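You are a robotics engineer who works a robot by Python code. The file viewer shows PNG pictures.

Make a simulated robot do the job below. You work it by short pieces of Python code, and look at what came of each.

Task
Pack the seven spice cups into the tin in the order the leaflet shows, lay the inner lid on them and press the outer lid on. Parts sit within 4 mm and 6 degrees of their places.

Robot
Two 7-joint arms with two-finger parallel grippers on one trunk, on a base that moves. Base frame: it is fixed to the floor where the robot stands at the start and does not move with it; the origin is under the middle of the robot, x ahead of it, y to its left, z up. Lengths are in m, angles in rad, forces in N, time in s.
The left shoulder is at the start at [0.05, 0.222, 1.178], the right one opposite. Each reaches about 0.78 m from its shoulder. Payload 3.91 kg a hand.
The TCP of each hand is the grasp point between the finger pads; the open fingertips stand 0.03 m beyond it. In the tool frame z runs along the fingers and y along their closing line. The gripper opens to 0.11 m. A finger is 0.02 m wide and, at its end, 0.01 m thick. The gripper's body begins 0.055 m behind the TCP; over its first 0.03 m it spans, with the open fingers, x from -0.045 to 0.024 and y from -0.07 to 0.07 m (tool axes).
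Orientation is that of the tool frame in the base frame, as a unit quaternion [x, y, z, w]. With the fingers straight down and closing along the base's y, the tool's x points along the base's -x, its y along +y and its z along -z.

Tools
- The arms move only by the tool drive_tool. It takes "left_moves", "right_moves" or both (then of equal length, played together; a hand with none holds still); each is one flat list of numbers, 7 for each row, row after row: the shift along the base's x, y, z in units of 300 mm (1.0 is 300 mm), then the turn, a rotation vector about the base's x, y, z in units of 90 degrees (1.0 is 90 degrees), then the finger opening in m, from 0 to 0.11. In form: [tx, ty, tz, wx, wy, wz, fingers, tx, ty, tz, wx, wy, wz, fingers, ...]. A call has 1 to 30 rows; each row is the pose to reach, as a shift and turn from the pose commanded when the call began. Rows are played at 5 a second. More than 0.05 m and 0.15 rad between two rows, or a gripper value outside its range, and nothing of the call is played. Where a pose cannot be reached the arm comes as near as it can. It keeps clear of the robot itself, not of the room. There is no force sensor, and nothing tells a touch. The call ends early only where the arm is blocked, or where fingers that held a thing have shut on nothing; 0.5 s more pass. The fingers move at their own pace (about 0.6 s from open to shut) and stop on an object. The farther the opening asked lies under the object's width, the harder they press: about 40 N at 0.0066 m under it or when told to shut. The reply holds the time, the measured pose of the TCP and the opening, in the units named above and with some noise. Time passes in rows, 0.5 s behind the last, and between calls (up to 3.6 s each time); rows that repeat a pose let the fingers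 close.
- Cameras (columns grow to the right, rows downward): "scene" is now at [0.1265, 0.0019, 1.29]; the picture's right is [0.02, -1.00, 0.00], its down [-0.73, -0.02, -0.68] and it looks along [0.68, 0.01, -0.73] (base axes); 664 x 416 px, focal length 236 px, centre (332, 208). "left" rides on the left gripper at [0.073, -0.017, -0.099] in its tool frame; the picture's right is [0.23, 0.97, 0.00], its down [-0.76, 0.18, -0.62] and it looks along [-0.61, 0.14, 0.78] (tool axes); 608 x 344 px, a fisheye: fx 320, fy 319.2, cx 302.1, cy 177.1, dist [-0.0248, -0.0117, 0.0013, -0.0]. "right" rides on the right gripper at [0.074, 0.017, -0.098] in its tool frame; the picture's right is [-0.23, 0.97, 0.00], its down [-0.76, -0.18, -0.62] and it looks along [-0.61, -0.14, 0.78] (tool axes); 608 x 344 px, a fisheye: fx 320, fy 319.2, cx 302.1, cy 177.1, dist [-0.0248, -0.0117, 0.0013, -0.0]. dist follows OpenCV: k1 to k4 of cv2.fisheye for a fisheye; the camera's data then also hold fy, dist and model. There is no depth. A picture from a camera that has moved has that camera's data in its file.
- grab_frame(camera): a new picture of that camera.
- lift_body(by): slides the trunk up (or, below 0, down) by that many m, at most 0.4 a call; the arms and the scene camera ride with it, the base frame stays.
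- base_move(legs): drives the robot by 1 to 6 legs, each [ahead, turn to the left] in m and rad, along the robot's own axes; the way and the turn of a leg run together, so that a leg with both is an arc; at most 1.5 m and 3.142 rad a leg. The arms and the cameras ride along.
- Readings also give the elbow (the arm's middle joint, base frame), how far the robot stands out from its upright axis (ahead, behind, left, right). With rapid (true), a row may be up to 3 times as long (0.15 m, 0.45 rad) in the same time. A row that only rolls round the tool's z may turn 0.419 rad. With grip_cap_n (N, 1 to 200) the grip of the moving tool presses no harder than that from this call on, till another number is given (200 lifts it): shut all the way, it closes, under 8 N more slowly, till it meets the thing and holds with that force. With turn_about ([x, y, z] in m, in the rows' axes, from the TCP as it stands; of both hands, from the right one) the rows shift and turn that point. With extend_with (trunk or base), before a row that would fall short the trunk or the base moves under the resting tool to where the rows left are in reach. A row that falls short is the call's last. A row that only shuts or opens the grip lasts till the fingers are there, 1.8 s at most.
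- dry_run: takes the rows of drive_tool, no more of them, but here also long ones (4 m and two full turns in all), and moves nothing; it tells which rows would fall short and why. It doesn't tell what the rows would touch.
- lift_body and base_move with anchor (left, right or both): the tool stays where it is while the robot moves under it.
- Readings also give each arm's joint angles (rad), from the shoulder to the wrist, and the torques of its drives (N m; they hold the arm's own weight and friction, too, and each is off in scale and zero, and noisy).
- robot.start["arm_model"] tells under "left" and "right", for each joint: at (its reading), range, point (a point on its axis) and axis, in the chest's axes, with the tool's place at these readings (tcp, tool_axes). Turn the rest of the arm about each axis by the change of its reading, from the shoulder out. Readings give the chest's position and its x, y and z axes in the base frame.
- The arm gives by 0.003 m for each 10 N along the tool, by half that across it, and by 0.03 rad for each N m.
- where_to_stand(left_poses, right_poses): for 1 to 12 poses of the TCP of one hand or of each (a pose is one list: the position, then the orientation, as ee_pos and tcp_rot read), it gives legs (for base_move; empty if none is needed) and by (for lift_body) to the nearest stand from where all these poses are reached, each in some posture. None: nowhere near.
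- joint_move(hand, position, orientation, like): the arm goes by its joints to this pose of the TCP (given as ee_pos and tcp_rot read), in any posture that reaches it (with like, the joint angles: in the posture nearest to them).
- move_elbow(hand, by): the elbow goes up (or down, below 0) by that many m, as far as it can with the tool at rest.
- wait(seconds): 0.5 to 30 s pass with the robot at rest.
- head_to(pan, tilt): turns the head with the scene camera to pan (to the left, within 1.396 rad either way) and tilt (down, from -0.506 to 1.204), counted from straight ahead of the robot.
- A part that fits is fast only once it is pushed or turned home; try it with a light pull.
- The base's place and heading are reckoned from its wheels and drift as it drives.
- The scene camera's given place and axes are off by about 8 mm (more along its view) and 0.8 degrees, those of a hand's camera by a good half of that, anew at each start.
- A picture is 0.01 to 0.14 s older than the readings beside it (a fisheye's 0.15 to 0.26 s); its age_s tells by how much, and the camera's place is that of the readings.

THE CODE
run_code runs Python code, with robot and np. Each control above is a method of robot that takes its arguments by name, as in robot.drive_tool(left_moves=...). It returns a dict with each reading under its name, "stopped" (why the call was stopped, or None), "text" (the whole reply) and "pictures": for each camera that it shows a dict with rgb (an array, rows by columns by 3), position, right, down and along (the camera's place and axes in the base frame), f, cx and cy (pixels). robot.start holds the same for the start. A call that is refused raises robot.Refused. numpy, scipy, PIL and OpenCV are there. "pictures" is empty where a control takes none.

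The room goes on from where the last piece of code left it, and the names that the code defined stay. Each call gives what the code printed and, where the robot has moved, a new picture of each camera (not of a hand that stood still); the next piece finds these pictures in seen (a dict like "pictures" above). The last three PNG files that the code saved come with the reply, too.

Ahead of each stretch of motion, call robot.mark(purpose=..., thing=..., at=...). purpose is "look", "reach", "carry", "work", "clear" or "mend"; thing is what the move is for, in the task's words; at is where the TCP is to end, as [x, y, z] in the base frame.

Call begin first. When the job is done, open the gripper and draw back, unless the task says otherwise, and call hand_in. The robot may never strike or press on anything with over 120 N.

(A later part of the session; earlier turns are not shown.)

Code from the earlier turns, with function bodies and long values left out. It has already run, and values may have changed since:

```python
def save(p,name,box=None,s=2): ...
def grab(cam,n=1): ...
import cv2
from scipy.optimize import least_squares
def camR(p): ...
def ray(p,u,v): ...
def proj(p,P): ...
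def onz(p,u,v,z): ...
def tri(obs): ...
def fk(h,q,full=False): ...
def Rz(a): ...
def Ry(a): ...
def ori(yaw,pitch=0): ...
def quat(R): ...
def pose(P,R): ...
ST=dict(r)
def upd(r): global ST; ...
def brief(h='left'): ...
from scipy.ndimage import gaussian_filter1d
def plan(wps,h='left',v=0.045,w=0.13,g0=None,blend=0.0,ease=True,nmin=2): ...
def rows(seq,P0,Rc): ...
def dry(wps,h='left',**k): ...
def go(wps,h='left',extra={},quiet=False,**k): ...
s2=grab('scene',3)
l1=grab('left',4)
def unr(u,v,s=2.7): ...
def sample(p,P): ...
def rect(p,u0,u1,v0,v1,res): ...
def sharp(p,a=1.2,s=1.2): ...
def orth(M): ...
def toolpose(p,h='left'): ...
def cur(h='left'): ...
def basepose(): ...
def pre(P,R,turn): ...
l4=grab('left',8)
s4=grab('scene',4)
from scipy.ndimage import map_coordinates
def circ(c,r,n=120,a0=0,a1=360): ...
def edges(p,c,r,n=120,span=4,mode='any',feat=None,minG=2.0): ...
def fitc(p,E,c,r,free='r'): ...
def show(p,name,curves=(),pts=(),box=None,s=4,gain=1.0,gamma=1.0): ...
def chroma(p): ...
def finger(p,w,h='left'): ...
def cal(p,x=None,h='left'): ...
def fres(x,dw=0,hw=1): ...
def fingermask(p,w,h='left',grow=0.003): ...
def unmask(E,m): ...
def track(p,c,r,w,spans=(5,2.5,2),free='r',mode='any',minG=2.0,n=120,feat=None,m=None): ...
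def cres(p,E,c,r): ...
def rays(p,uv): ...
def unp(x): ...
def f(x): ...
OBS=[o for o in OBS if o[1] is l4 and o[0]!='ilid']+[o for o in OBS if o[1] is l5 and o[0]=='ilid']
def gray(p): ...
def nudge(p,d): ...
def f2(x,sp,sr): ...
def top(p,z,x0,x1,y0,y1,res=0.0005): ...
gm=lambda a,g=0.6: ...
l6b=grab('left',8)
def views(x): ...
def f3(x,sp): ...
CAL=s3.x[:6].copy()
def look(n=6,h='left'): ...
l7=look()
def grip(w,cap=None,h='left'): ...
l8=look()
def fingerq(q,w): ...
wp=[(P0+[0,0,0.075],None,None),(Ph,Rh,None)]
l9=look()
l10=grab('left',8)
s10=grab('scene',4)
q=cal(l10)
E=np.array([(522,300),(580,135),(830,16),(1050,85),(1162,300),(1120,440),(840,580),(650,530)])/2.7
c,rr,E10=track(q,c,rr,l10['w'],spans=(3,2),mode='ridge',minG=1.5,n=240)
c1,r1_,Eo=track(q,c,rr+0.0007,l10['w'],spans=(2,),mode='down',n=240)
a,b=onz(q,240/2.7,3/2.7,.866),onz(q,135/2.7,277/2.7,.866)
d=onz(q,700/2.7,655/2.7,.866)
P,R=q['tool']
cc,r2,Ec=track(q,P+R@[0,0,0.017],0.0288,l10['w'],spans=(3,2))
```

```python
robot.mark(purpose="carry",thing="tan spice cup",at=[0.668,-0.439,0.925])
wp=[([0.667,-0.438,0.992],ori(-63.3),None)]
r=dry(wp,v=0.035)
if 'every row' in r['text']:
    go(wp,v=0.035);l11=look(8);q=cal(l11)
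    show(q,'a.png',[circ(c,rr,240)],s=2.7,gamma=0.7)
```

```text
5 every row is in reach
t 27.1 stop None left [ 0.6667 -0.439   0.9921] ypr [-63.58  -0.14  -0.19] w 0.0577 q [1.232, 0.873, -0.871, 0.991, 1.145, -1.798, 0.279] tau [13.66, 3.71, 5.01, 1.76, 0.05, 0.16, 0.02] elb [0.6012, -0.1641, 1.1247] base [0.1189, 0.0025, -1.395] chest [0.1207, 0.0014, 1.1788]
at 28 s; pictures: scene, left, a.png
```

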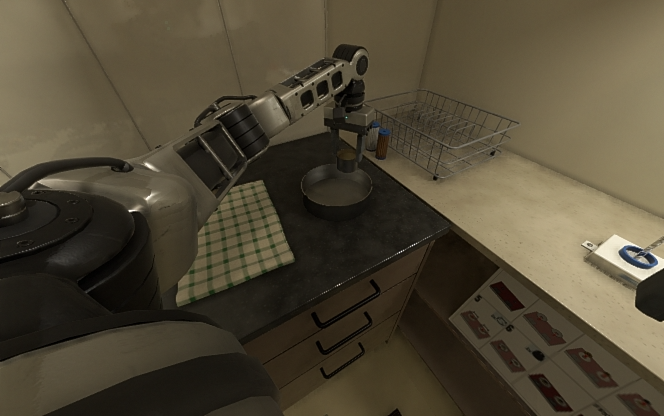

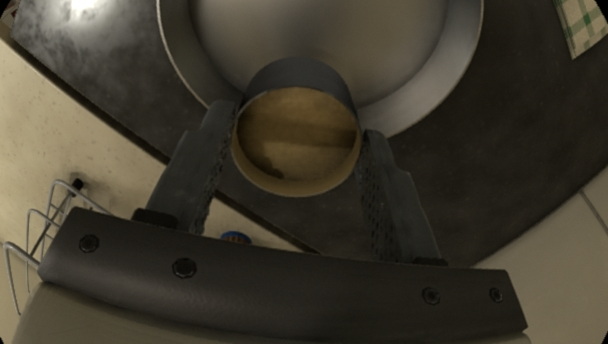

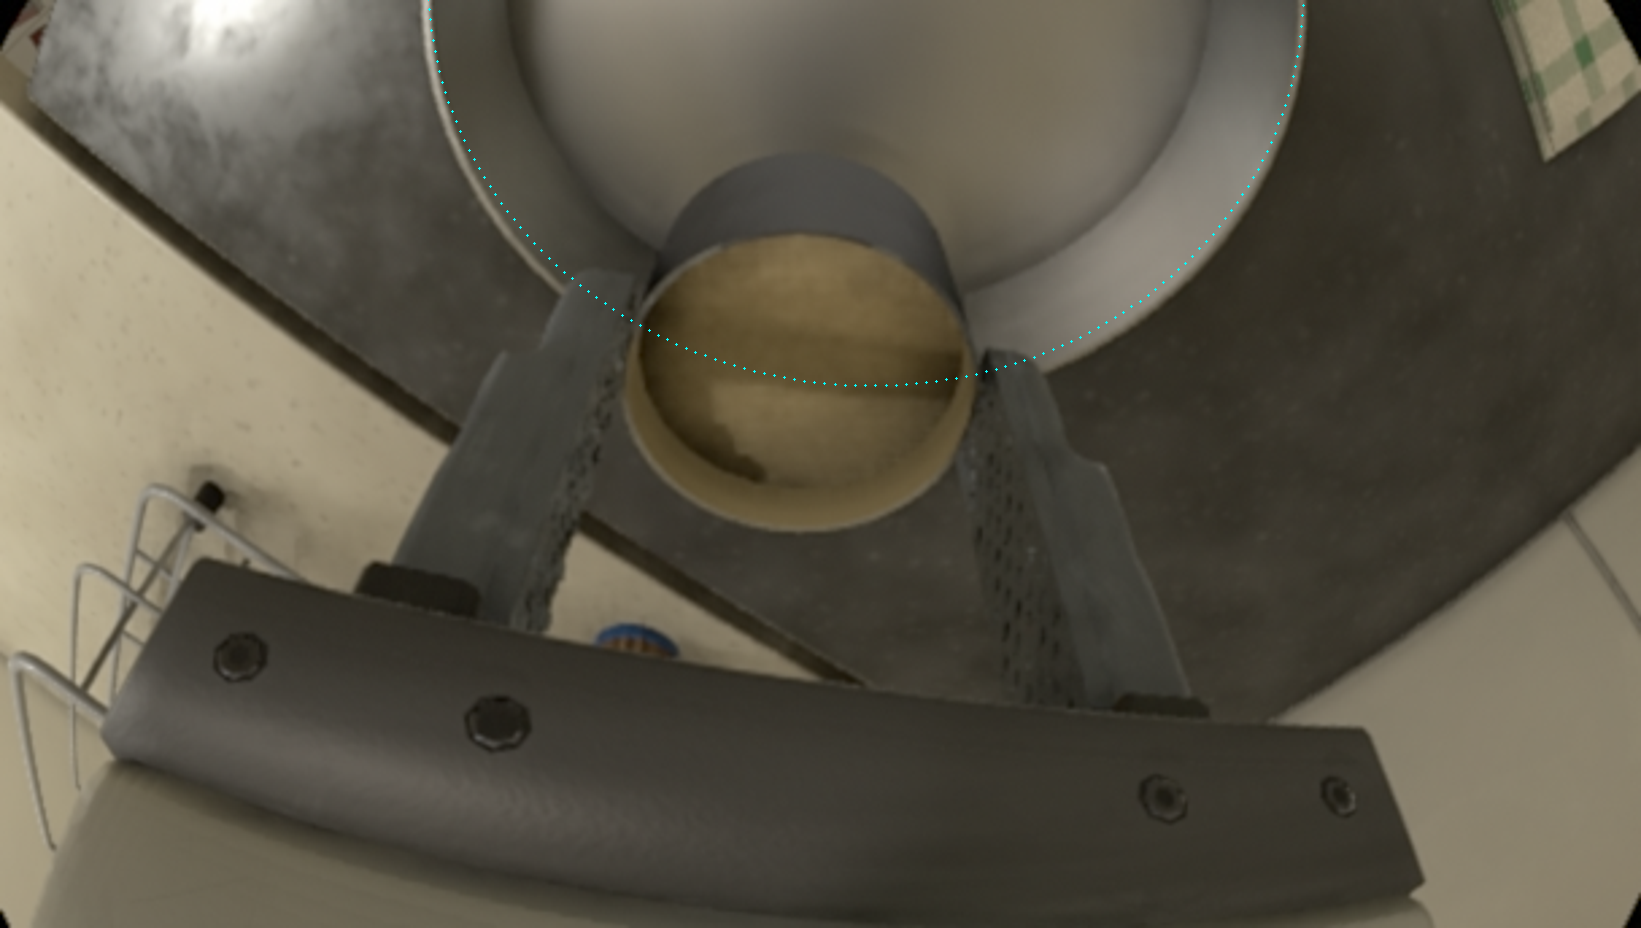

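```python
def cupmask(q,w,zt=0.017):
    m=fingermask(q,w);P,R=q['tool']
    pts=np.r_[circ([0,0,zt],0.031,36),circ([0,0,zt+0.04],0.0315,36)]
    cv2.fillConvexPoly(m,cv2.convexHull(proj(q,P+pts@R.T).astype(np.int32)),1);return m
q=cal(l11)
E=np.array([(425,10),(445,120),(500,225),(555,285),(1060,365),(1180,285),(1270,165),(1305,20)])/2.7
c,rr,res=fitc(q,E,[.64,-.385,.912],.095);c,rr,E11=track(q,c,rr,l11['w'],spans=(3,2),mode='down',n=240,m=cupmask(q,l11['w']));print(c,rr,len(E11),np.std(cres(q,E11,c,rr)))
# texture matches on the counter plane
def matches(qa,qb,ma,mb,z,x0,x1,y0,y1,excl,res=0.001,half=22,srch=12,step=30,thr=0.6):
    A=top(qa,z,x0,x1,y0,y1,res).mean(2).astype(np.float32);B=top(qb,z,x0,x1,y0,y1,res).mean(2).astype(np.float32)
    ok=(top(dict(qa,rgb=1.-ma),z,x0,x1,y0,y1,res)>0.99)&(top(dict(qb,rgb=1.-mb),z,x0,x1,y0,y1,res)>0.99)
    hp=lambda a:cv2.GaussianBlur(np.log(a+5),(0,0),1.0)-cv2.GaussianBlur(np.log(a+5),(0,0),5)
    A,B=hp(A),hp(B);out=[];m=half+srch
    for i in range(m,A.shape[0]-m,step):
        for j in range(m,A.shape[1]-m,step):
            X=np.array([x1-i*res,y1-j*res,z])
            if not ok[i-half-4:i+half+5,j-half-4:j+half+5].all() or excl(X): continue
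            cc=cv2.matchTemplate(B[i-m:i+m+1,j-m:j+m+1],A[i-half:i+half+1,j-half:j+half+1],cv2.TM_CCOEFF_NORMED)
            a,b=np.unravel_index(cc.argmax(),cc.shape)
            if cc.max()<thr or min(a,b)<1 or max(a,b)>2*srch-1: continue
            H=np.array([[cc[a+1,b]+cc[a-1,b]-2*cc[a,b],(cc[a+1,b+1]+cc[a-1,b-1]-cc[a+1,b-1]-cc[a-1,b+1])/4],[0,cc[a,b+1]+cc[a,b-1]-2*cc[a,b]]]);H[1,0]=H[0,1]
            ev=np.linalg.eigvalsh(-H)
            if ev[0]<0.2*ev[1]: continue
            d=-np.linalg.solve(H,[(cc[a+1,b]-cc[a-1,b])/2,(cc[a,b+1]-cc[a,b-1])/2])+(a-srch,b-srch)
            out.append((X,proj(qa,X)[0],proj(qb,X-np.r_[d*res,0])[0],cc.max(),d))
    return out
qa,qb=cal(l10),cal(l11)
M=matches(qa,qb,cupmask(qa,.058),cupmask(qb,.058),0.86,0.38,1.0,-0.62,0.1,lambda X:np.hypot(X[0]-.65,X[1]+.40)<0.15 or X[1]<-0.55)
for m_ in M: print(m_[0],round(m_[3],2),np.round(m_[4],1),tri([(qa,*m_[1]),(qb,*m_[2])]))
```

```text
[ 0.6431 -0.3875  0.912 ] 0.09708580184806463 75 0.24750922813320925
[ 0.966 -0.264  0.86 ] 0.85 [-3.3 -0.1] (array([ 0.9693, -0.2638,  0.8589]), [array([0.3, 0.5]), array([-0.4, -0.6])])
[ 0.966 -0.294  0.86 ] 0.89 [-3.4  0.1] (array([ 0.9692, -0.294 ,  0.859 ]), [array([0.3, 0.5]), array([-0.4, -0.6])])
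[ 0.966 -0.324  0.86 ] 0.87 [-3.5  0.6] (array([ 0.9708, -0.3243,  0.858 ]), [array([0.3, 0.5]), array([-0.4, -0.6])])
[ 0.966 -0.354  0.86 ] 0.89 [-3.5  0.9] (array([ 0.9716, -0.3547,  0.8575]), [array([0.3, 0.5]), array([-0.4, -0.6])])
[ 0.936 -0.264  0.86 ] 0.89 [-3.  -0.2] (array([ 0.9388, -0.2638,  0.8591]), [array([0.4, 0.5]), array([-0.4, -0.6])])
[ 0.936 -0.294  0.86 ] 0.89 [-3.1 -0. ] (array([ 0.9387, -0.294 ,  0.8592]), [array([0.4, 0.5]), array([-0.4, -0.6])])
[ 0.936 -0.324  0.86 ] 0.89 [-3.2  0.5] (array([ 0.9406, -0.3243,  0.8579]), [array([0.4, 0.5]), array([-0.5, -0.6])])
[ 0.936 -0.354  0.86 ] 0.89 [-3.3  0.8] (array([ 0.9413, -0.3547,  0.8574]), [array([0.4, 0.5]), array([-0.5, -0.6])])
[ 0.906 -0.234  0.86 ] 0.79 [-2.7  0.2] (array([ 0.9101, -0.2333,  0.8578]), [array([0.4, 0.5]), array([-0.4, -0.5])])
[ 0.906 -0.264  0.86 ] 0.91 [-2.9 -0.4] (array([ 0.9079, -0.2638,  0.8596]), [array([0.4, 0.5]), array([-0.5, -0.6])])
[ 0.906 -0.294  0.86 ] 0.92 [-2.8  0.2] (array([ 0.9095, -0.2939,  0.8584]), [array([0.4, 0.5]), array([-0.5, -0.6])])
[ 0.906 -0.324  0.86 ] 0.92 [-3.   0.4] (array([ 0.9098, -0.3242,  0.8582]), [array([0.4, 0.5]), array([-0.5, -0.6])])
[ 0.906 -0.354  0.86 ] 0.9 [-3.   0.7] (array([ 0.9105, -0.3546,  0.8577]), [array([0.4, 0.5]), array([-0.5, -0.6])])
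[ 0.876 -0.234  0.86 ] 0.96 [-2.  -0.6] (array([ 0.8769, -0.2338,  0.8601]), [array([0.4, 0.4]), array([-0.4, -0.5])])
[ 0.876 -0.264  0.86 ] 0.93 [-2.6 -0.2] (array([ 0.8783, -0.2637,  0.8592]), [array([0.4, 0.5]), array([-0.5, -0.6])])
[ 0.876 -0.294  0.86 ] 0.93 [-2.6  0.1] (array([ 0.8789, -0.2939,  0.8586]), [array([0.4, 0.5]), array([-0.5, -0.6])])
[ 0.876 -0.324  0.86 ] 0.94 [-2.6  0.3] (array([ 0.8793, -0.3241,  0.8583]), [array([0.4, 0.5]), array([-0.5, -0.6])])
[ 0.846 -0.234  0.86 ] 0.96 [-1.8 -1. ] (array([ 0.8459, -0.234 ,  0.8609]), [array([0.4, 0.4]), array([-0.5, -0.4])])
[ 0.846 -0.294  0.86 ] 0.95 [-2.4  0. ] (array([ 0.8486, -0.2939,  0.8587]), [array([0.5, 0.5]), array([-0.6, -0.6])])
[ 0.846 -0.324  0.86 ] 0.94 [-2.5  0.4] (array([ 0.8496, -0.3241,  0.8578]), [array([0.5, 0.5]), array([-0.6, -0.6])])
[ 0.816 -0.294  0.86 ] 0.94 [-2.1 -0.1] (array([ 0.8182, -0.2938,  0.8588]), [array([0.5, 0.4]), array([-0.6, -0.5])])
[ 0.816 -0.324  0.86 ] 0.93 [-2.1  0.3] (array([ 0.819 , -0.3241,  0.8579]), [array([0.5, 0.4]), array([-0.6, -0.5])])
[ 0.786 -0.294  0.86 ] 0.91 [-2.1  0.1] (array([ 0.7884, -0.2938,  0.8582]), [array([0.6, 0.4]), array([-0.7, -0.5])])
at 28 s; pictures: none, as the robot has not moved
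```

```python
M=matches(qa,qb,cupmask(qa,.058),cupmask(qb,.058),0.86,0.36,1.0,-0.62,0.1,lambda X:np.hypot(X[0]-.65,X[1]+.40)<0.135 or X[1]<-0.55,half=12,srch=8,step=20,thr=0.65)
print(len(M),[np.round(m[0][:2],2) for m in M if m[0][0]<0.7])
PM=[('l10','l11',m[1],m[2]) for m in M if not(m[0][1]>-0.25 and m[0][0]<0.9)]
qa,qb=cal(l6b),cal(l7)
M2=matches(qa,qb,fingermask(qa,.076),fingermask(qb,.067),0.86,0.45,1.0,0.58,0.85,lambda X:X[1]<0.65 or X[1]>0.79 or X[0]<0.51,half=12,srch=8,step=20,thr=0.65);print(len(M2))
PM+=[('l6b','l7',m[1],m[2]) for m in M2]
VW=dict(l6b=l6b,l7=l7,l9=l9,l10=l10,l11=l11,l4=l4);l6b['w']=.076;l4['w']=.0791
CO=[('tin','l10',Eo,0),('tin','l11',E11,0)]
def chr_(p):
    a=np.asarray(p['rgb']).astype(float);return (a.max(2)-a.min(2))
for v in('l4','l6b','l7'):
    q=cal(VW[v])
    for nm,c0 in dict(tan=[.6677,.547,.9106],yellow=[.6552,.4803,.9106],green=[.5867,.5359,.9106]).items():
        if v=='l4': c0=fitc(q,[o for o in OBS if o[0]==nm and o[1] is l4][0][2],c0,.0287,'z')[0]
        c,rr,E=track(q,c0,.0287,VW[v]['w'],spans=(4,3),free='');CO.append((nm,v,E,1))
q=cal(l7);c,rr,_=fitc(q,np.array([(2,90),(20,22),(110,3),(165,45),(197,100),(35,175),(60,200)]),[.79,.477,.868],.09)
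c,rr,E=track(q,c,rr,.067,spans=(3,2),mode='up',minG=1.2);CO.append(('ilid','l7',E,0));print(c,rr,len(E))
q=cal(l9);c,rr,_=fitc(q,np.array([(511,165),(527,120),(560,92),(585,86),(604,120),(585,175),(545,204),(520,195)]),[.79,.477,.868],.09)
c,rr,E=track(q,c,rr,.058,spans=(3,2),mode='up',minG=1.2);CO.append(('ilid','l9',E,0));print(c,rr,len(E));E9=E
CO.append(('ilid','l4',OBS[-1][2],0))
for v,uv in(('l7',(73,143)),('l9',(565.5,156)),('l6b',(52,140))):
    q=cal(VW[v]);print('knob',v,onz(q,*uv,.89))
names=list(VW)
def un4(x):
    o=dict(tan=(np.r_[x[7:9],x[13]],x[14]),yellow=(np.r_[x[9:11],x[13]],x[14]),green=(np.r_[x[11:13],x[13]],x[14]),ilid=(x[15:18],x[18]),tin=(x[19:22],x[22]))
    V={v:nudge(cal(VW[v],x[:6]),x[24+6*i:30+6*i]) for i,v in enumerate(names)};return o,V
def two(res,p,c):  # rim band: nearest of its outer and inner edge
    d=0.0011/np.linalg.norm(c-p['position'])*p['f'];return np.where(res>-d/2,res,res+d)
def f4(x,sp,sr,parts=False):
    o,V=un4(x);rs=[]
    for nm,v,E,tw in CO:
        r_=cres(V[v],E,*o[nm]);rs.append(two(r_,V[v],o[nm][0])/2 if tw else r_/1.0)
    pm=np.concatenate([proj(V[b],onz(V[a],*ua,x[23]))[0]-ub for a,b,ua,ub in PM])
    q=cal(l10,x[:6]);P,R=q['tool'];ch=R.T@(fitc(q,Ec,P+R@[0,0,.017],x[14],'z')[0]-P)
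    if parts: return rs,pm,ch
    N=x[24:].reshape(-1,6)/np.r_[[sp]*3,[sr]*3];N[names.index('l4')]/=5
    return np.r_[np.concatenate(rs),pm/0.7,fres(x,x[6])/0.7,x[:3]/0.004,x[3:6]/0.006,(x[6]-.004)/0.002,(x[14]-.0292)/.0005,ch[1]/.0003,N.ravel()]
x0=np.r_[CAL,.004,.6677,.547,.6552,.4803,.5867,.5359,.9106,.029,.79,.477,.868,.091,.643,-.387,.913,.0955,.859,np.zeros(6*len(names))]
for sp,sr in((0.0004,0.001),(0.001,0.003)):
    s4_=least_squares(f4,x0,x_scale=1e-3,loss='soft_l1',args=(sp,sr),diff_step=None,max_nfev=30);x=s4_.x
    print(s4_.cost,'cal',x[:7],'\ncups',x[7:15],'ilid',x[15:19],'tin',x[19:24],'\n',x[24:].reshape(-1,6))
    print('sd',np.sqrt(np.diag(np.linalg.inv(s4_.jac.T@s4_.jac)))[:24])
    rs,pm,ch=f4(x,sp,sr,True);print([(a[0],a[1],float(np.round(np.std(r_),2))) for a,r_ in zip(CO,rs)],np.std(pm),ch)
show(cal(l9),'a.png',[],[E9],s=2.7,gamma=0.8)
```

```text
79 [array([ 0.52, -0.5 ]), array([ 0.52, -0.52]), array([ 0.5 , -0.54]), array([ 0.48, -0.54]), array([ 0.46, -0.54]), array([ 0.44, -0.54])]
25
[0.7981 0.4767 0.868 ] 0.0923092936173538 50
[0.7956 0.4795 0.868 ] 0.09214297824536545 91
knob l7 [0.7886 0.4774 0.89  ]
knob l9 [0.7896 0.4598 0.89  ]
knob l6b [0.7876 0.4783 0.89  ]
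46.85659382147861 cal [ 0.0021  0.0026 -0.0005  0.0027 -0.0037  0.0051  0.0046] 
cups [0.6676 0.547  0.6549 0.4792 0.5866 0.5353 0.9102 0.0292] ilid [0.7965 0.4782 0.8695 0.0923] tin [ 0.643  -0.388   0.9146  0.0955  0.8608] 
 [[ 0.0002 -0.0003  0.     -0.0007 -0.0005  0.0002]
 [-0.0004  0.0002 -0.0002  0.0012  0.0015 -0.0002]
 [ 0.      0.      0.0001 -0.0005 -0.     -0.    ]
 [-0.     -0.0002  0.0002 -0.0001 -0.0005  0.0005]
 [ 0.      0.0002 -0.0002 -0.      0.0006 -0.0006]
 [ 0.003  -0.      0.001   0.0014 -0.0006  0.0001]]
sd [0.0007 0.0003 0.0012 0.0012 0.0016 0.0017 0.0009 0.0007 0.0009 0.0007 0.0007 0.0007 0.0008 0.0016 0.0002 0.001  0.0008 0.0017 0.0003 0.0007 0.0008 0.0018
 0.0006 0.002 ]
[('tin', 'l10', 0.18), ('tin', 'l11', 0.24), ('tan', 'l4', 0.24), ('yellow', 'l4', 0.25), ('green', 'l4', 0.18), ('tan', 'l6b', 0.2), ('yellow', 'l6b', 0.18), ('green', 'l6b', 0.18), ('tan', 'l7', 0.16), ('yellow', 'l7', 0.3), ('green', 'l7', 0.21), ('ilid', 'l7', 0.27), ('ilid', 'l9', 0.3), ('ilid', 'l4', 0.32)] 0.23091295038333434 [0.0001 0.0005 0.0179]
41.16798747760248 cal [ 0.002   0.0025 -0.0005  0.0021 -0.0034  0.0045  0.0046] 
cups [0.6675 0.5468 0.6547 0.4792 0.5865 0.5352 0.9102 0.0292] ilid [0.7967 0.4782 0.8685 0.0923] tin [ 0.6431 -0.388   0.9144  0.0956  0.8603] 
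 [[ 0.0001 -0.0004 -0.0001 -0.0003 -0.0007 -0.0001]
 [-0.0003  0.0002 -0.0004  0.0021  0.0029 -0.0002]
 [ 0.0001  0.0002  0.0004 -0.0036  0.0001 -0.0002]
 [-0.0001 -0.0003  0.0003  0.0001 -0.0005  0.0007]
 [ 0.0001  0.0003 -0.0002 -0.0005  0.0006 -0.0009]
 [ 0.0032 -0.0002  0.0009  0.0021  0.0008 -0.0003]]
sd [0.0008 0.0004 0.0013 0.0022 0.0021 0.0024 0.001  0.001  0.0012 0.0009 0.001  0.0009 0.0011 0.0018 0.0003 0.0014 0.0011 0.0021 0.0005 0.0012 0.0013 0.0029
 0.0012 0.0034]
[('tin', 'l10', 0.18), ('tin', 'l11', 0.24), ('tan', 'l4', 0.24), ('yellow', 'l4', 0.24), ('green', 'l4', 0.19), ('tan', 'l6b', 0.2), ('yellow', 'l6b', 0.2), ('green', 'l6b', 0.17), ('tan', 'l7', 0.16), ('yellow', 'l7', 0.3), ('green', 'l7', 0.21), ('ilid', 'l7', 0.25), ('ilid', 'l9', 0.24), ('ilid', 'l4', 0.28)] 0.2243107321569896 [0.0002 0.0005 0.0177]
at 28 s; pictures: a.png
```

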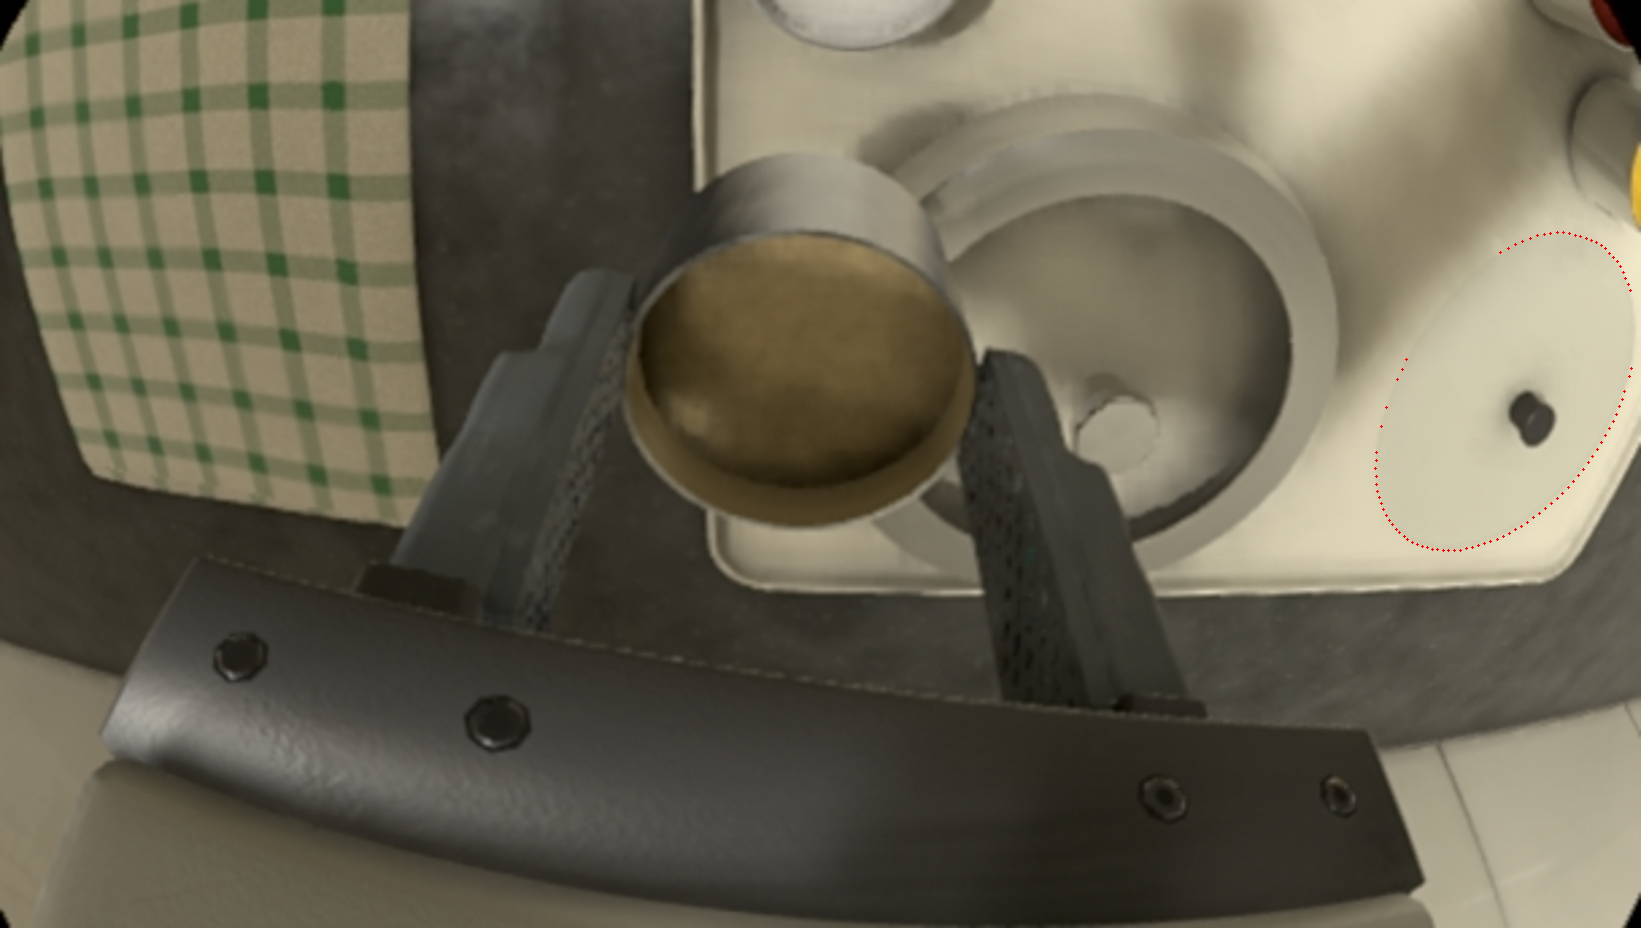

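```python
CAL=np.array([0.0021,0.0024,-0.0005,0.0025,-0.0036,0.005]);RC=0.0292;RT=0.0955;ZT=0.9146;RING=0.0613
def fit2(p,E,c,r,free='z',wall=0.0011):
    D=rays(p,E);o=p['position'];c=np.array(c,float)
    def un(x): return np.array(x) if free=='z' else np.r_[x,c[2]]
    def f(x):
        cc=un(x);t=(cc[2]-o[2])/D[:,2];Q=o+D*t[:,None];d=np.linalg.norm(Q[:,:2]-cc[:2],axis=1)-r
        return np.where(d>-wall/2,d,d+wall)/t*p['f']
    best=None;dd=(c-o)/np.linalg.norm(c-o)
    starts=[c+dd*k*np.linalg.norm(c-o) for k in(0,0.018,-0.018,-0.035)] if free=='z' else [c[:2]+e for e in[(0,0),(.0007,0),(-.0007,0),(0,.0007),(0,-.0007)]]
    for x0 in starts:
        s=least_squares(f,x0,loss='cauchy',f_scale=0.35,x_scale=1e-3)
        if best is None or s.cost<best.cost*0.97: best=s
    return un(best.x),f(best.x)
def multiedges(p,c,r,m,n=120,span=4,minG=1.5):
    img=np.asarray(p['rgb']).astype(float)
    uv=proj(p,circ(c,r,n));t=np.roll(uv,-1,0)-np.roll(uv,1,0);nr=np.c_[t[:,1],-t[:,0]];nr/=np.linalg.norm(nr,axis=1)[:,None]
    s=np.arange(-span-1,span+1.01,0.1);out=[]
    for i in range(n):
        q=uv[i]+s[:,None]*nr[i]
        if q.min()<1 or q[:,0].max()>img.shape[1]-1 or q[:,1].max()>img.shape[0]-1: continue
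        pr=np.stack([map_coordinates(img[...,k],[q[:,1]-.5,q[:,0]-.5],order=1) for k in range(3)],1)
        g=np.linalg.norm(gaussian_filter1d(pr,6,axis=0,order=1,mode='nearest')*10,axis=1)
        for j in range(10,len(s)-10):
            if g[j]>minG and g[j]>=g[j-1] and g[j]>g[j+1]: out.append((*q[j],g[j],i*360/n))
    return unmask(np.array(out).reshape(-1,4),m)
def search(p,c,r,m,rad=0.012,step=0.0008,n=90):
    img=np.log(np.asarray(p['rgb']).astype(np.float32)+15);img=cv2.GaussianBlur(img,(0,0),1.0)
    gx=cv2.Sobel(img,cv2.CV_32F,1,0);gy=cv2.Sobel(img,cv2.CV_32F,0,1);best=(-1,None);C=circ(c,r,n)
    for dx in np.arange(-rad,rad+1e-9,step):
        for dy in np.arange(-rad,rad+1e-9,step):
            uv=proj(p,C+[dx,dy,0]);t=np.roll(uv,-1,0)-np.roll(uv,1,0);t/=np.linalg.norm(t,axis=1)[:,None]
            iu=np.floor(uv).astype(int);ok=(iu[:,0]>=0)&(iu[:,0]<608)&(iu[:,1]>=0)&(iu[:,1]<344);iu=iu[ok];t=t[ok]
            ok=m[iu[:,1],iu[:,0]]==0;iu=iu[ok];t=t[ok]
            if len(iu)<15: continue
            g=np.linalg.norm(gx[iu[:,1],iu[:,0]]*t[:,1:2]-gy[iu[:,1],iu[:,0]]*t[:,0:1],axis=1);sc=np.mean(np.minimum(g,0.8)**0.7)
            if sc>best[0]: best=(sc,np.array(c)+[dx,dy,0])
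    return best[1]
def cup(q,c,w,m=None,rad=0.01,free='z'):
    m=fingermask(q,w,grow=0.0015) if m is None else m
    if rad: c=search(q,c,RC-0.0003,m,rad)
    c,_,E=track(q,c,RC-0.0002,w,spans=(4,3),free=free,m=m)
    E=multiedges(q,c,RC-0.0005,m,span=max(2.2,0.0013*320/np.linalg.norm(c-q['position'])));c,res=fit2(q,E,c,RC,free)
    return c,E[abs(res)<0.7],float(np.median(abs(res)))
def inhand(p,zt=0.018):
    q=cal(p);P,R=q['tool'];c,E,e=cup(q,P+R@[0,0,zt],p['w'],rad=0.004);return R.T@(c-P),E,e
def tin(q,c,m,rad=0.02,free=''):
    if rad: c=search(q,np.r_[c[:2],ZT],RT,m,rad,0.001,180)
    c,r_,E=track(q,np.r_[c[:2],ZT],RT,0,spans=(4,2.5,2),mode='down',n=240,m=m,free=free);return c,E,float(np.std(cres(q,E,c,RT)))
for p in(l8,l9,l10,l11):
    ch,Eh,e=inhand(p);q=cal(p);P,R=q['tool'];c=P+R@ch
    Eb=edges(q,c-[0,0,.041],RC,span=3);Eb=Eb[Eb[:,1]<80];Eb=Eb[Eb[:,2]>3]
    hs=np.arange(0.036,0.046,0.0001);hh=hs[np.argmin([np.median(abs(cres(q,Eb,c+R@[0,0,h_],RC))) for h_ in hs])]
    print(ch,len(Eh),round(e,2),'height',hh)
for p in(l10,l11):
    q=cal(p);ct,Et,e=tin(q,np.array([.643,-.388]),cupmask(q,p['w']),0.005);print(ct,len(Et),e,fitc(q,Et,ct,RT,'z')[0])
Ef=unmask(edges(q,np.r_[ct[:2],.863],0.0938,n=240,span=4,minG=1.0),cupmask(q,p['w']))
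hs=np.arange(0.85,0.875,0.0002);zf=hs[np.argmin([np.median(abs(cres(q,Ef,np.r_[ct[:2],h_],0.0938))) for h_ in hs])];print('floor',zf)
show(q,'a.png',[circ(ct,RT,240),circ(np.r_[ct[:2],zf],0.0938,240),circ(c,RC),circ(c-[0,0,hh],RC)],[Ef,Eh],box=(140,0,500,210),s=4.5,gamma=0.6)
```

```text
[ 0.0003 -0.0007  0.0177] 108 0.23 height 0.039100000000000086
[ 0.0005 -0.0007  0.0171] 131 0.24 height 0.038700000000000075
[ 0.0007 -0.0008  0.017 ] 121 0.3 height 0.03810000000000006
[-0.0012 -0.0005  0.0189] 98 0.5 height 0.0430000000000002
[ 0.6427 -0.3878  0.9146] 171 0.17905112632608425 [ 0.6428 -0.3878  0.9144]
[ 0.6431 -0.3885  0.9146] 76 0.24001503799725954 [ 0.643  -0.3883  0.9148]
floor 0.8655999999999983
at 28 s; pictures: a.png
```

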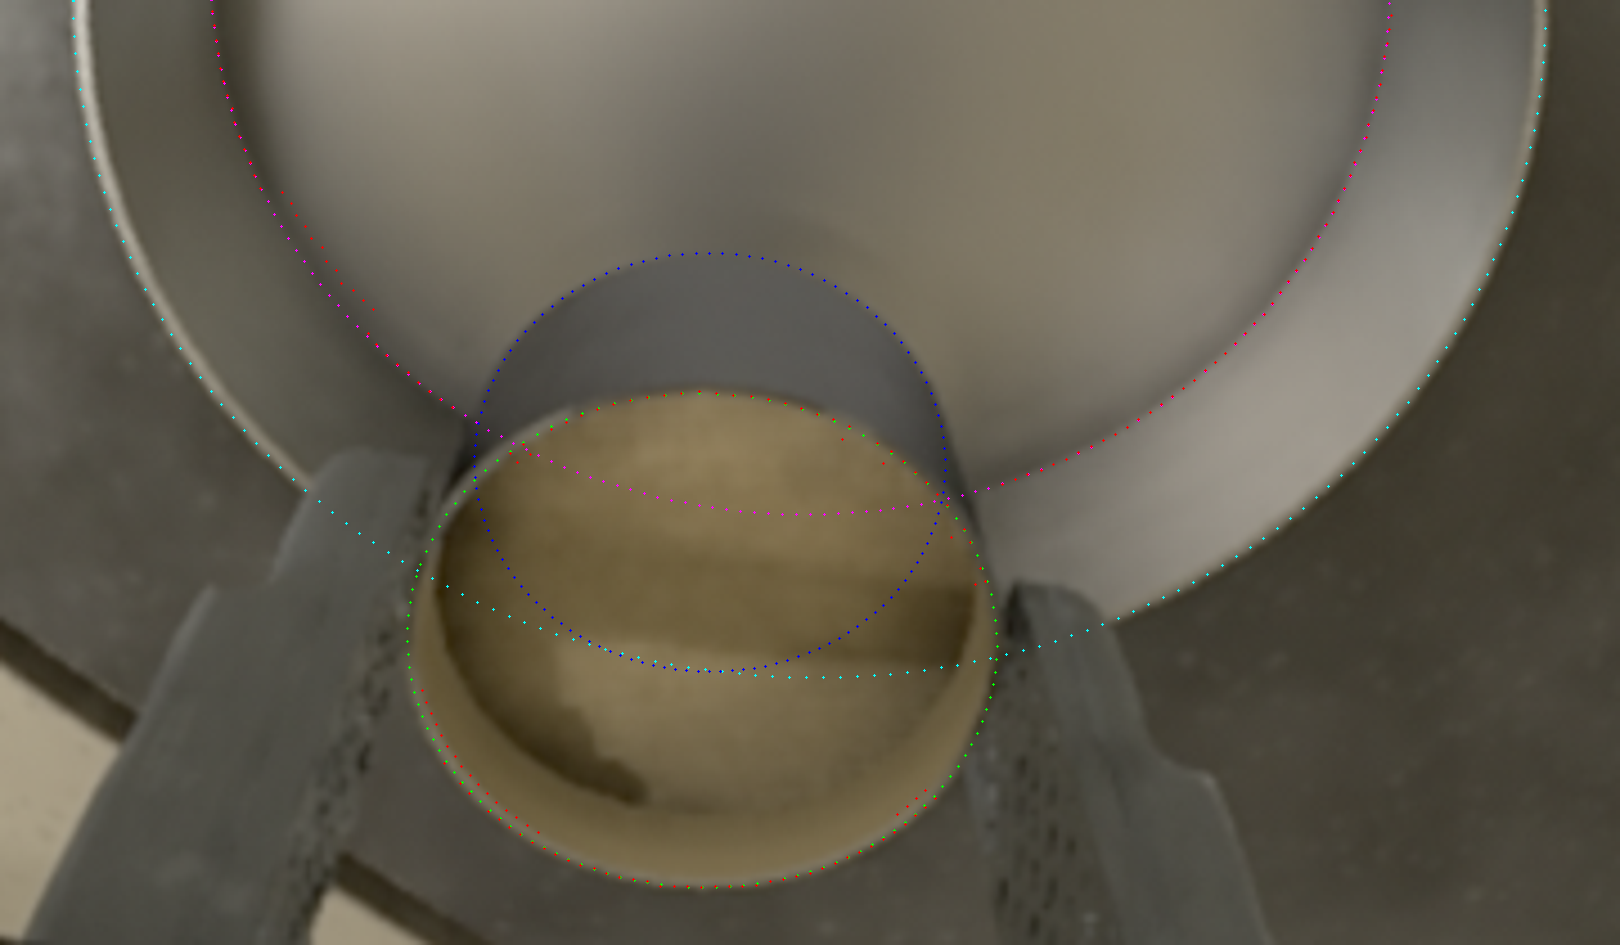

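```python
def u(a): return np.array([np.cos(np.radians(a)),np.sin(np.radians(a)),0])
ch=np.array([0.0005,-0.0006,0.0173]);Rp=ori(-63.3)
tgt=np.r_[ct[:2],0.9065]+RING*u(-63.3);T=tgt-Rp@ch;print(T)
robot.mark(purpose="carry",thing="tan spice cup",at=[float(x) for x in T])
go([(T+[0,0,0.055],Rp,None),(T,None,None)],v=0.015)
l12=look(8);brief();q=cal(l12)
ct2,Et,e=tin(q,ct,cupmask(q,.058),0.004);print(ct2,len(Et),e,fitc(q,Et,ct2,RT,'z')[0])
ch2,Eh,e=inhand(l12);P,R=q['tool'];c=P+R@ch2;print(ch2,e,c,np.linalg.norm((c-ct2)[:2]))
show(q,'a.png',[circ(ct2,RT,240),circ(c,RC),circ(c-[0,0,.0395],RC),circ(np.r_[ct2[:2],zf],0.0938,240)],[Et],s=2.7,gamma=0.6)
```

```text
[ 0.6714 -0.4434  0.9238]
t 29.2 stop None left [ 0.6714 -0.443   0.9254] ypr [-63.06  -0.06   0.19] w 0.0577 q [1.133, 0.824, -0.878, 0.89, 1.114, -1.655, 0.239] tau [11.96, 3.03, 3.93, 0.85, 0.14, 0.2, -0.05] elb [0.5851, -0.1689, 1.1007] base [0.1189, 0.0025, -1.395] chest [0.1182, 0.0008, 1.1799]
t 29.7 stop None left [ 0.6715 -0.4429  0.9253] ypr [-63.05  -0.08   0.1 ] w 0.0577 q [1.131, 0.826, -0.876, 0.892, 1.115, -1.655, 0.239] tau [12.13, 3.46, 4.17, 1.58, 0.2, 0.39, 0.02] elb [0.5892, -0.1656, 1.0992] base [0.1189, 0.0025, -1.395] chest [0.1183, 0.0007, 1.1797]
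[ 0.6419 -0.3871  0.9146] 61 0.36807862955139603 [ 0.6427 -0.3875  0.9138]
[ 0.0006 -0.0006  0.0169] 0.3360611143777306 [ 0.6707 -0.4427  0.9084] 0.06259847611292148
at 30 s; pictures: scene, left, a.png
```

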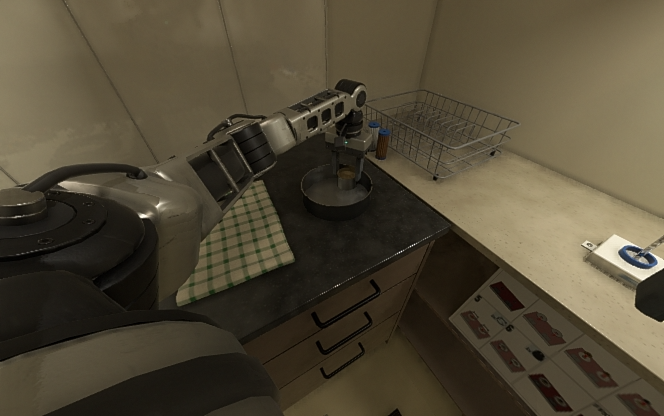

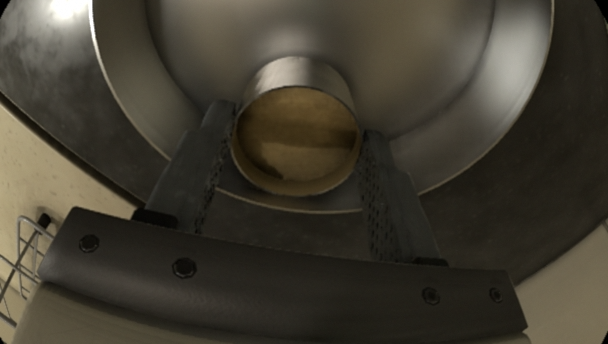

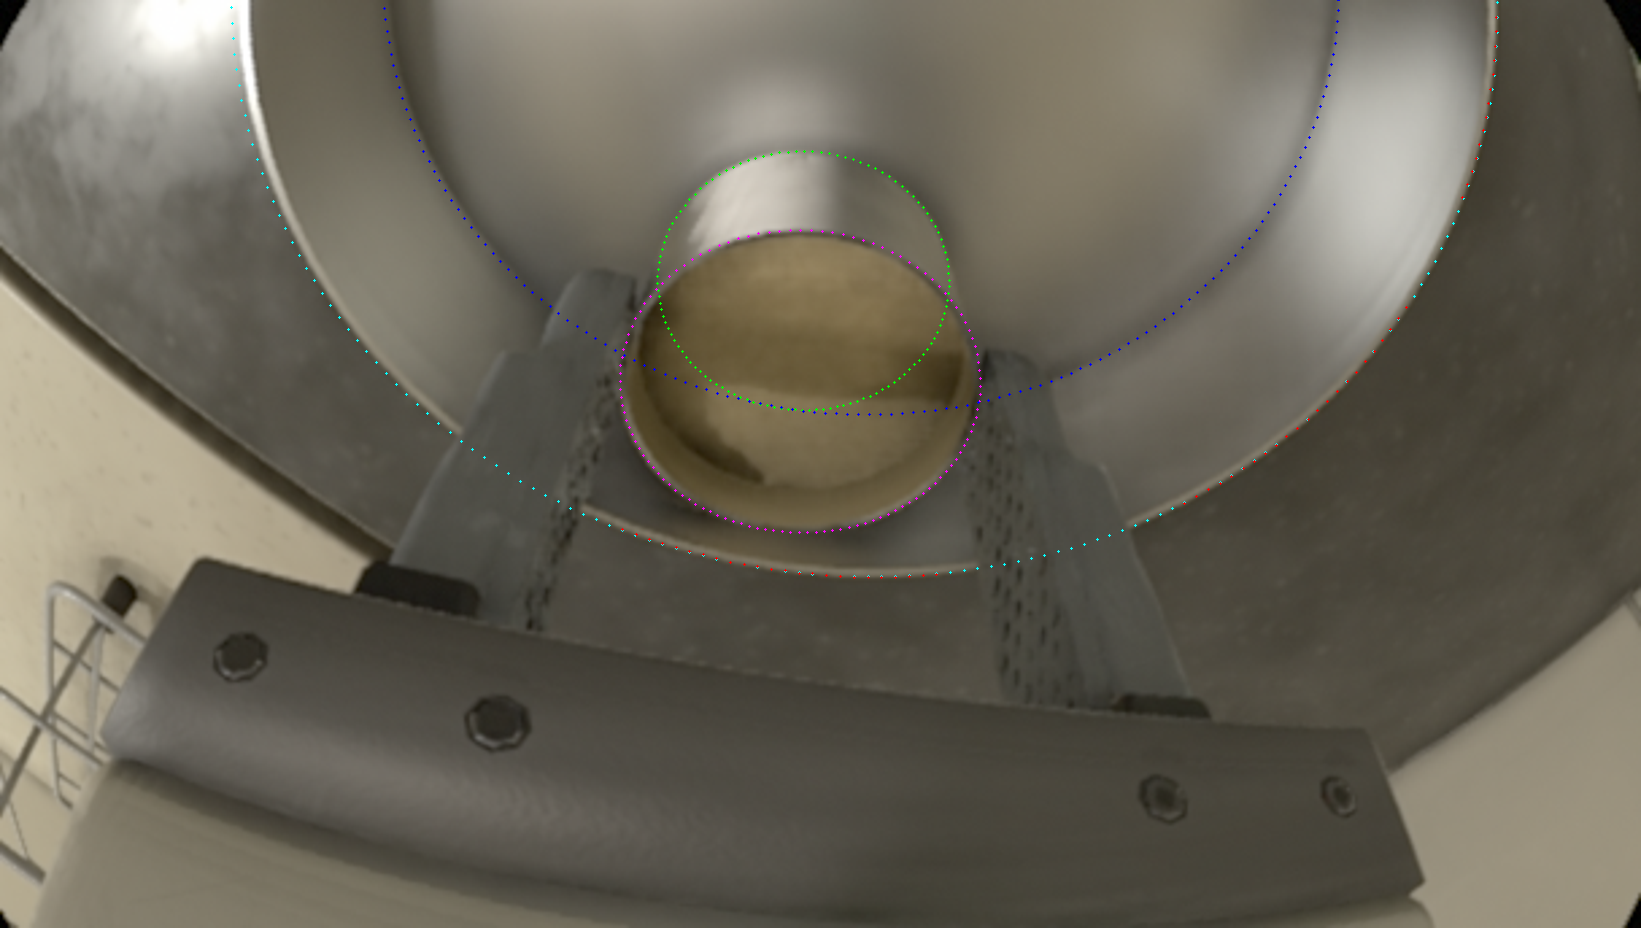

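```python
m=cupmask(q,.058)
c3,r3,E12=track(q,ct,RT,0,spans=(8,4,2),mode='down',n=240,m=m,free='z');print(c3,len(E12),np.std(cres(q,E12,c3,RT)))
for R_ in(0.0945,0.0955,0.0965,0.0975,0.0985):
    print(R_,[fitc(cal(p),E,ct,R_,'z')[0] for p,E in((l10,Eo),(l11,E11),(l12,E12))])
Ef=unmask(edges(q,np.r_[c3[:2],.862],0.0938,n=240,span=6,minG=1.0),m)
hs=np.arange(0.85,0.875,0.0002);print('floor',hs[np.argmin([np.median(abs(cres(q,Ef,np.r_[c3[:2],h_],0.0938))) for h_ in hs])])
print(c,np.linalg.norm((c-c3)[:2]),ST['chest axes'],l11['st']['chest axes'],ST['trunk travel left (down, up)'])
for p in(l10,l11,l12):
    st=p['st'];Pm,Rm=fk('left',st['left_joint angles']);print(np.array(st['chest position'])+np.array(st['chest axes']).T@Pm,toolpose(p)[0],st['left_ee_pos']) if 'st' in p else None
```

```text
[ 0.643  -0.3875  0.9137] 91 0.1751003057893751
0.0945 [array([ 0.6419, -0.3868,  0.9167]), array([ 0.6427, -0.3881,  0.9166]), array([ 0.6428, -0.3875,  0.9148])]
0.0955 [array([ 0.6428, -0.3878,  0.9144]), array([ 0.6429, -0.3882,  0.9148]), array([ 0.643 , -0.3875,  0.9137])]
0.0965 [array([ 0.6436, -0.3888,  0.9122]), array([ 0.6432, -0.3884,  0.9129]), array([ 0.6432, -0.3876,  0.9125])]
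0.0975 [array([ 0.6445, -0.3897,  0.9099]), array([ 0.6434, -0.3885,  0.9111]), array([ 0.6434, -0.3876,  0.9114])]
0.0985 [array([ 0.6454, -0.3907,  0.9077]), array([ 0.6437, -0.3886,  0.9093]), array([ 0.6436, -0.3877,  0.9102])]
floor 0.8645999999999984
[ 0.6707 -0.4427  0.9084] 0.06176759053021085 [[0.1757, -0.9844, 0.0004], [0.9844, 0.1757, 0.0003], [-0.0004, 0.0004, 1.0]] [[0.1757, -0.9845, 0.0], [0.9845, 0.1757, -0.0001], [0.0001, 0.0, 1.0]] [-0.421, 0.061]
Traceback (most recent call last):
  File "code34", line 10, in <module>
    st=p['st'];Pm,Rm=fk('left',st['left_joint angles']);print(np.array(st['chest position'])+np.array(st['chest axes']).T@Pm,toolpose(p)[0],st['left_ee_pos']) if 'st' in p else None
       ~^^^^^^
KeyError: 'st'
at 30 s; pictures: none, as the robot has not moved
```

```python
RT=0.096;ZT=0.9134;RI=0.0943
P,R=cur();T=P+[0,0,-0.0045]-0.0003*u(-63.3)
robot.mark(purpose="carry",thing="tan spice cup",at=[float(x) for x in T])
go([(T,Rp,None)],v=0.003)
l13=look(6);brief();print(inhand(l13)[0])
robot.mark(purpose="clear",thing="tan spice cup",at=[float(x) for x in T+[0,0,0.08]])
grip(0.066)
l14=look(8);brief();q=cal(l14);ch2,Eh,e=inhand(l14);P,R=q['tool'];c=P+R@ch2
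c3,r3,E=track(q,c3,RT,0,spans=(8,4,2),mode='down',n=240,m=cupmask(q,.066),free='z')
print(ch2,e,c,c3,np.linalg.norm((c-c3)[:2]),np.degrees(np.arctan2(*(c-c3)[1::-1])))
save(gm(np.dstack([gray(l13),gray(l14),gray(l14)])),'a.png',s=2.7)
```

```text
t 31.0 stop None left [ 0.6707 -0.4437  0.926 ] ypr [-63.18  -0.09   0.02] w 0.0578 q [1.131, 0.824, -0.876, 0.885, 1.114, -1.651, 0.234] tau [10.2, 2.79, 2.25, 0.1, -0.14, 0.16, -0.01] elb [0.59, -0.1685, 1.1016] base [0.1189, 0.0025, -1.395] chest [0.1177, 0.001, 1.1798]
t 31.5 stop None left [ 0.6727 -0.4429  0.9245] ypr [-63.14  -0.39  -0.04] w 0.0578 q [1.127, 0.826, -0.873, 0.894, 1.115, -1.646, 0.236] tau [9.35, 2.69, 2.44, 0.65, 0.13, 0.34, 0.08] elb [0.5857, -0.1705, 1.1007] base [0.1189, 0.0025, -1.395] chest [0.1178, 0.0012, 1.1798]
[-0.0007 -0.0009  0.0176]
t 32.1 stop None left [ 0.6708 -0.4432  0.9195] ypr [-63.19   0.33   0.1 ] w 0.0658 q [1.124, 0.819, -0.878, 0.876, 1.112, -1.644, 0.229] tau [14.19, 3.88, 4.53, 1.86, 0.12, 0.04, 0.03] elb [0.5858, -0.1686, 1.098] base [0.1189, 0.0025, -1.395] chest [0.1184, 0.0005, 1.1796]
t 32.6 stop None left [ 0.6709 -0.4435  0.9197] ypr [-63.19   0.32   0.08] w 0.0658 q [1.124, 0.819, -0.878, 0.878, 1.112, -1.644, 0.229] tau [14.51, 4.28, 4.38, 1.84, 0.12, 0.05, -0.03] elb [0.5858, -0.1686, 1.098] base [0.1189, 0.0025, -1.395] chest [0.1209, 0.0006, 1.1794]
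[-0.0044 -0.0006  0.021 ] 0.6073795434816813 [ 0.6723 -0.4476  0.8987] [ 0.6415 -0.3884  0.915 ] 0.06670220110603267 -62.49309961876503
at 33 s; pictures: scene, left, a.png
```

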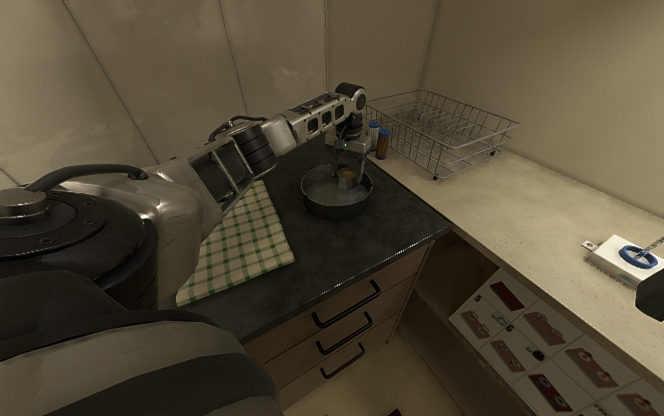

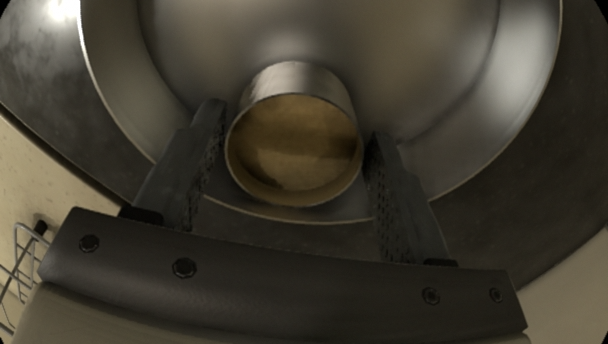

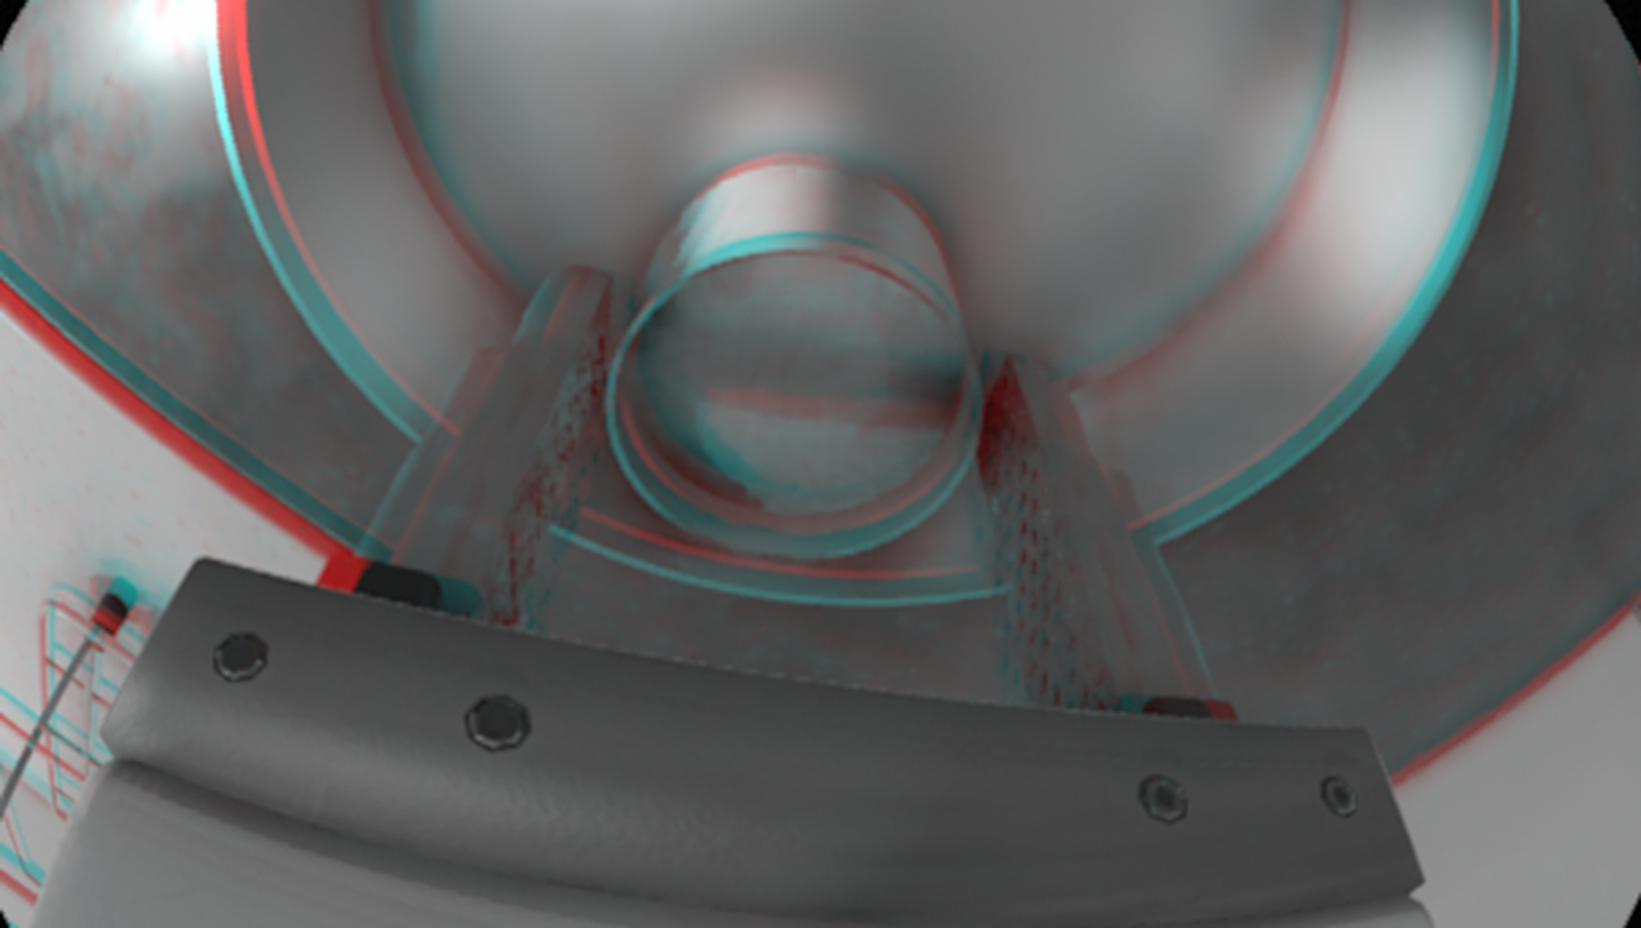

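```python
ch2,Eh,e=inhand(l14,0.011);c=P+R@ch2
print(ch2,e,c,c3,np.linalg.norm((c-c3)[:2]),np.degrees(np.arctan2(*(c-c3)[1::-1])))
show(q,'a.png',[circ(c3,RT,240),circ(c,RC),circ(c-[0,0,.0395],RC)],[Eh],s=2.7,gamma=0.6)
ZC=0.9102
for nm,uv in dict(red=(55,137),brown=(129,129.5),black=(189,122),white=(207,94),yellow=(32,111.5)).items(): print(nm,onz(s4,*uv,ZC))
for nm,uv in dict(red=(217.5,60),brown=(273,77),black=(322,91),white=(348,73),yellow=(211,32.5),green=(172,48),tan=(188,23)).items(): print(nm,onz(s2,*uv,ZC))
q9=cal(l9);E=np.array([(758,5),(800,38),(855,49),(910,35),(948,5)])/2.7;print('white',fitc(q9,E,[.65,.15,ZC],RC,'')[0])
print('red',cup(cal(l1),[.585,.42,ZC],.11,free='')[0],'green',cup(cal(l1),[.585,.535,ZC],.11,free='')[0])
```

```text
[ 0.0003 -0.0014  0.0099] 0.3343399136623616 [ 0.6695 -0.4438  0.9098] [ 0.6415 -0.3884  0.915 ] 0.06204554517516677 -63.169633915561825
red [0.5704 0.4204 0.9102]
brown [0.5651 0.2902 0.9102]
black [0.5641 0.182  0.9102]
white [0.6289 0.1502 0.9102]
yellow [0.6403 0.4784 0.9102]
red [0.5768 0.4117 0.9102]
brown [0.5726 0.2803 0.9102]
black [0.5716 0.1728 0.9102]
white [0.636  0.1402 0.9102]
yellow [0.649  0.4702 0.9102]
green [0.5753 0.5235 0.9102]
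tan [0.6596 0.5371 0.9102]
white [0.6399 0.1529 0.9102]
red [0.5853 0.4223 0.9102] green [0.5852 0.5345 0.9102]
at 33 s; pictures: a.png
```

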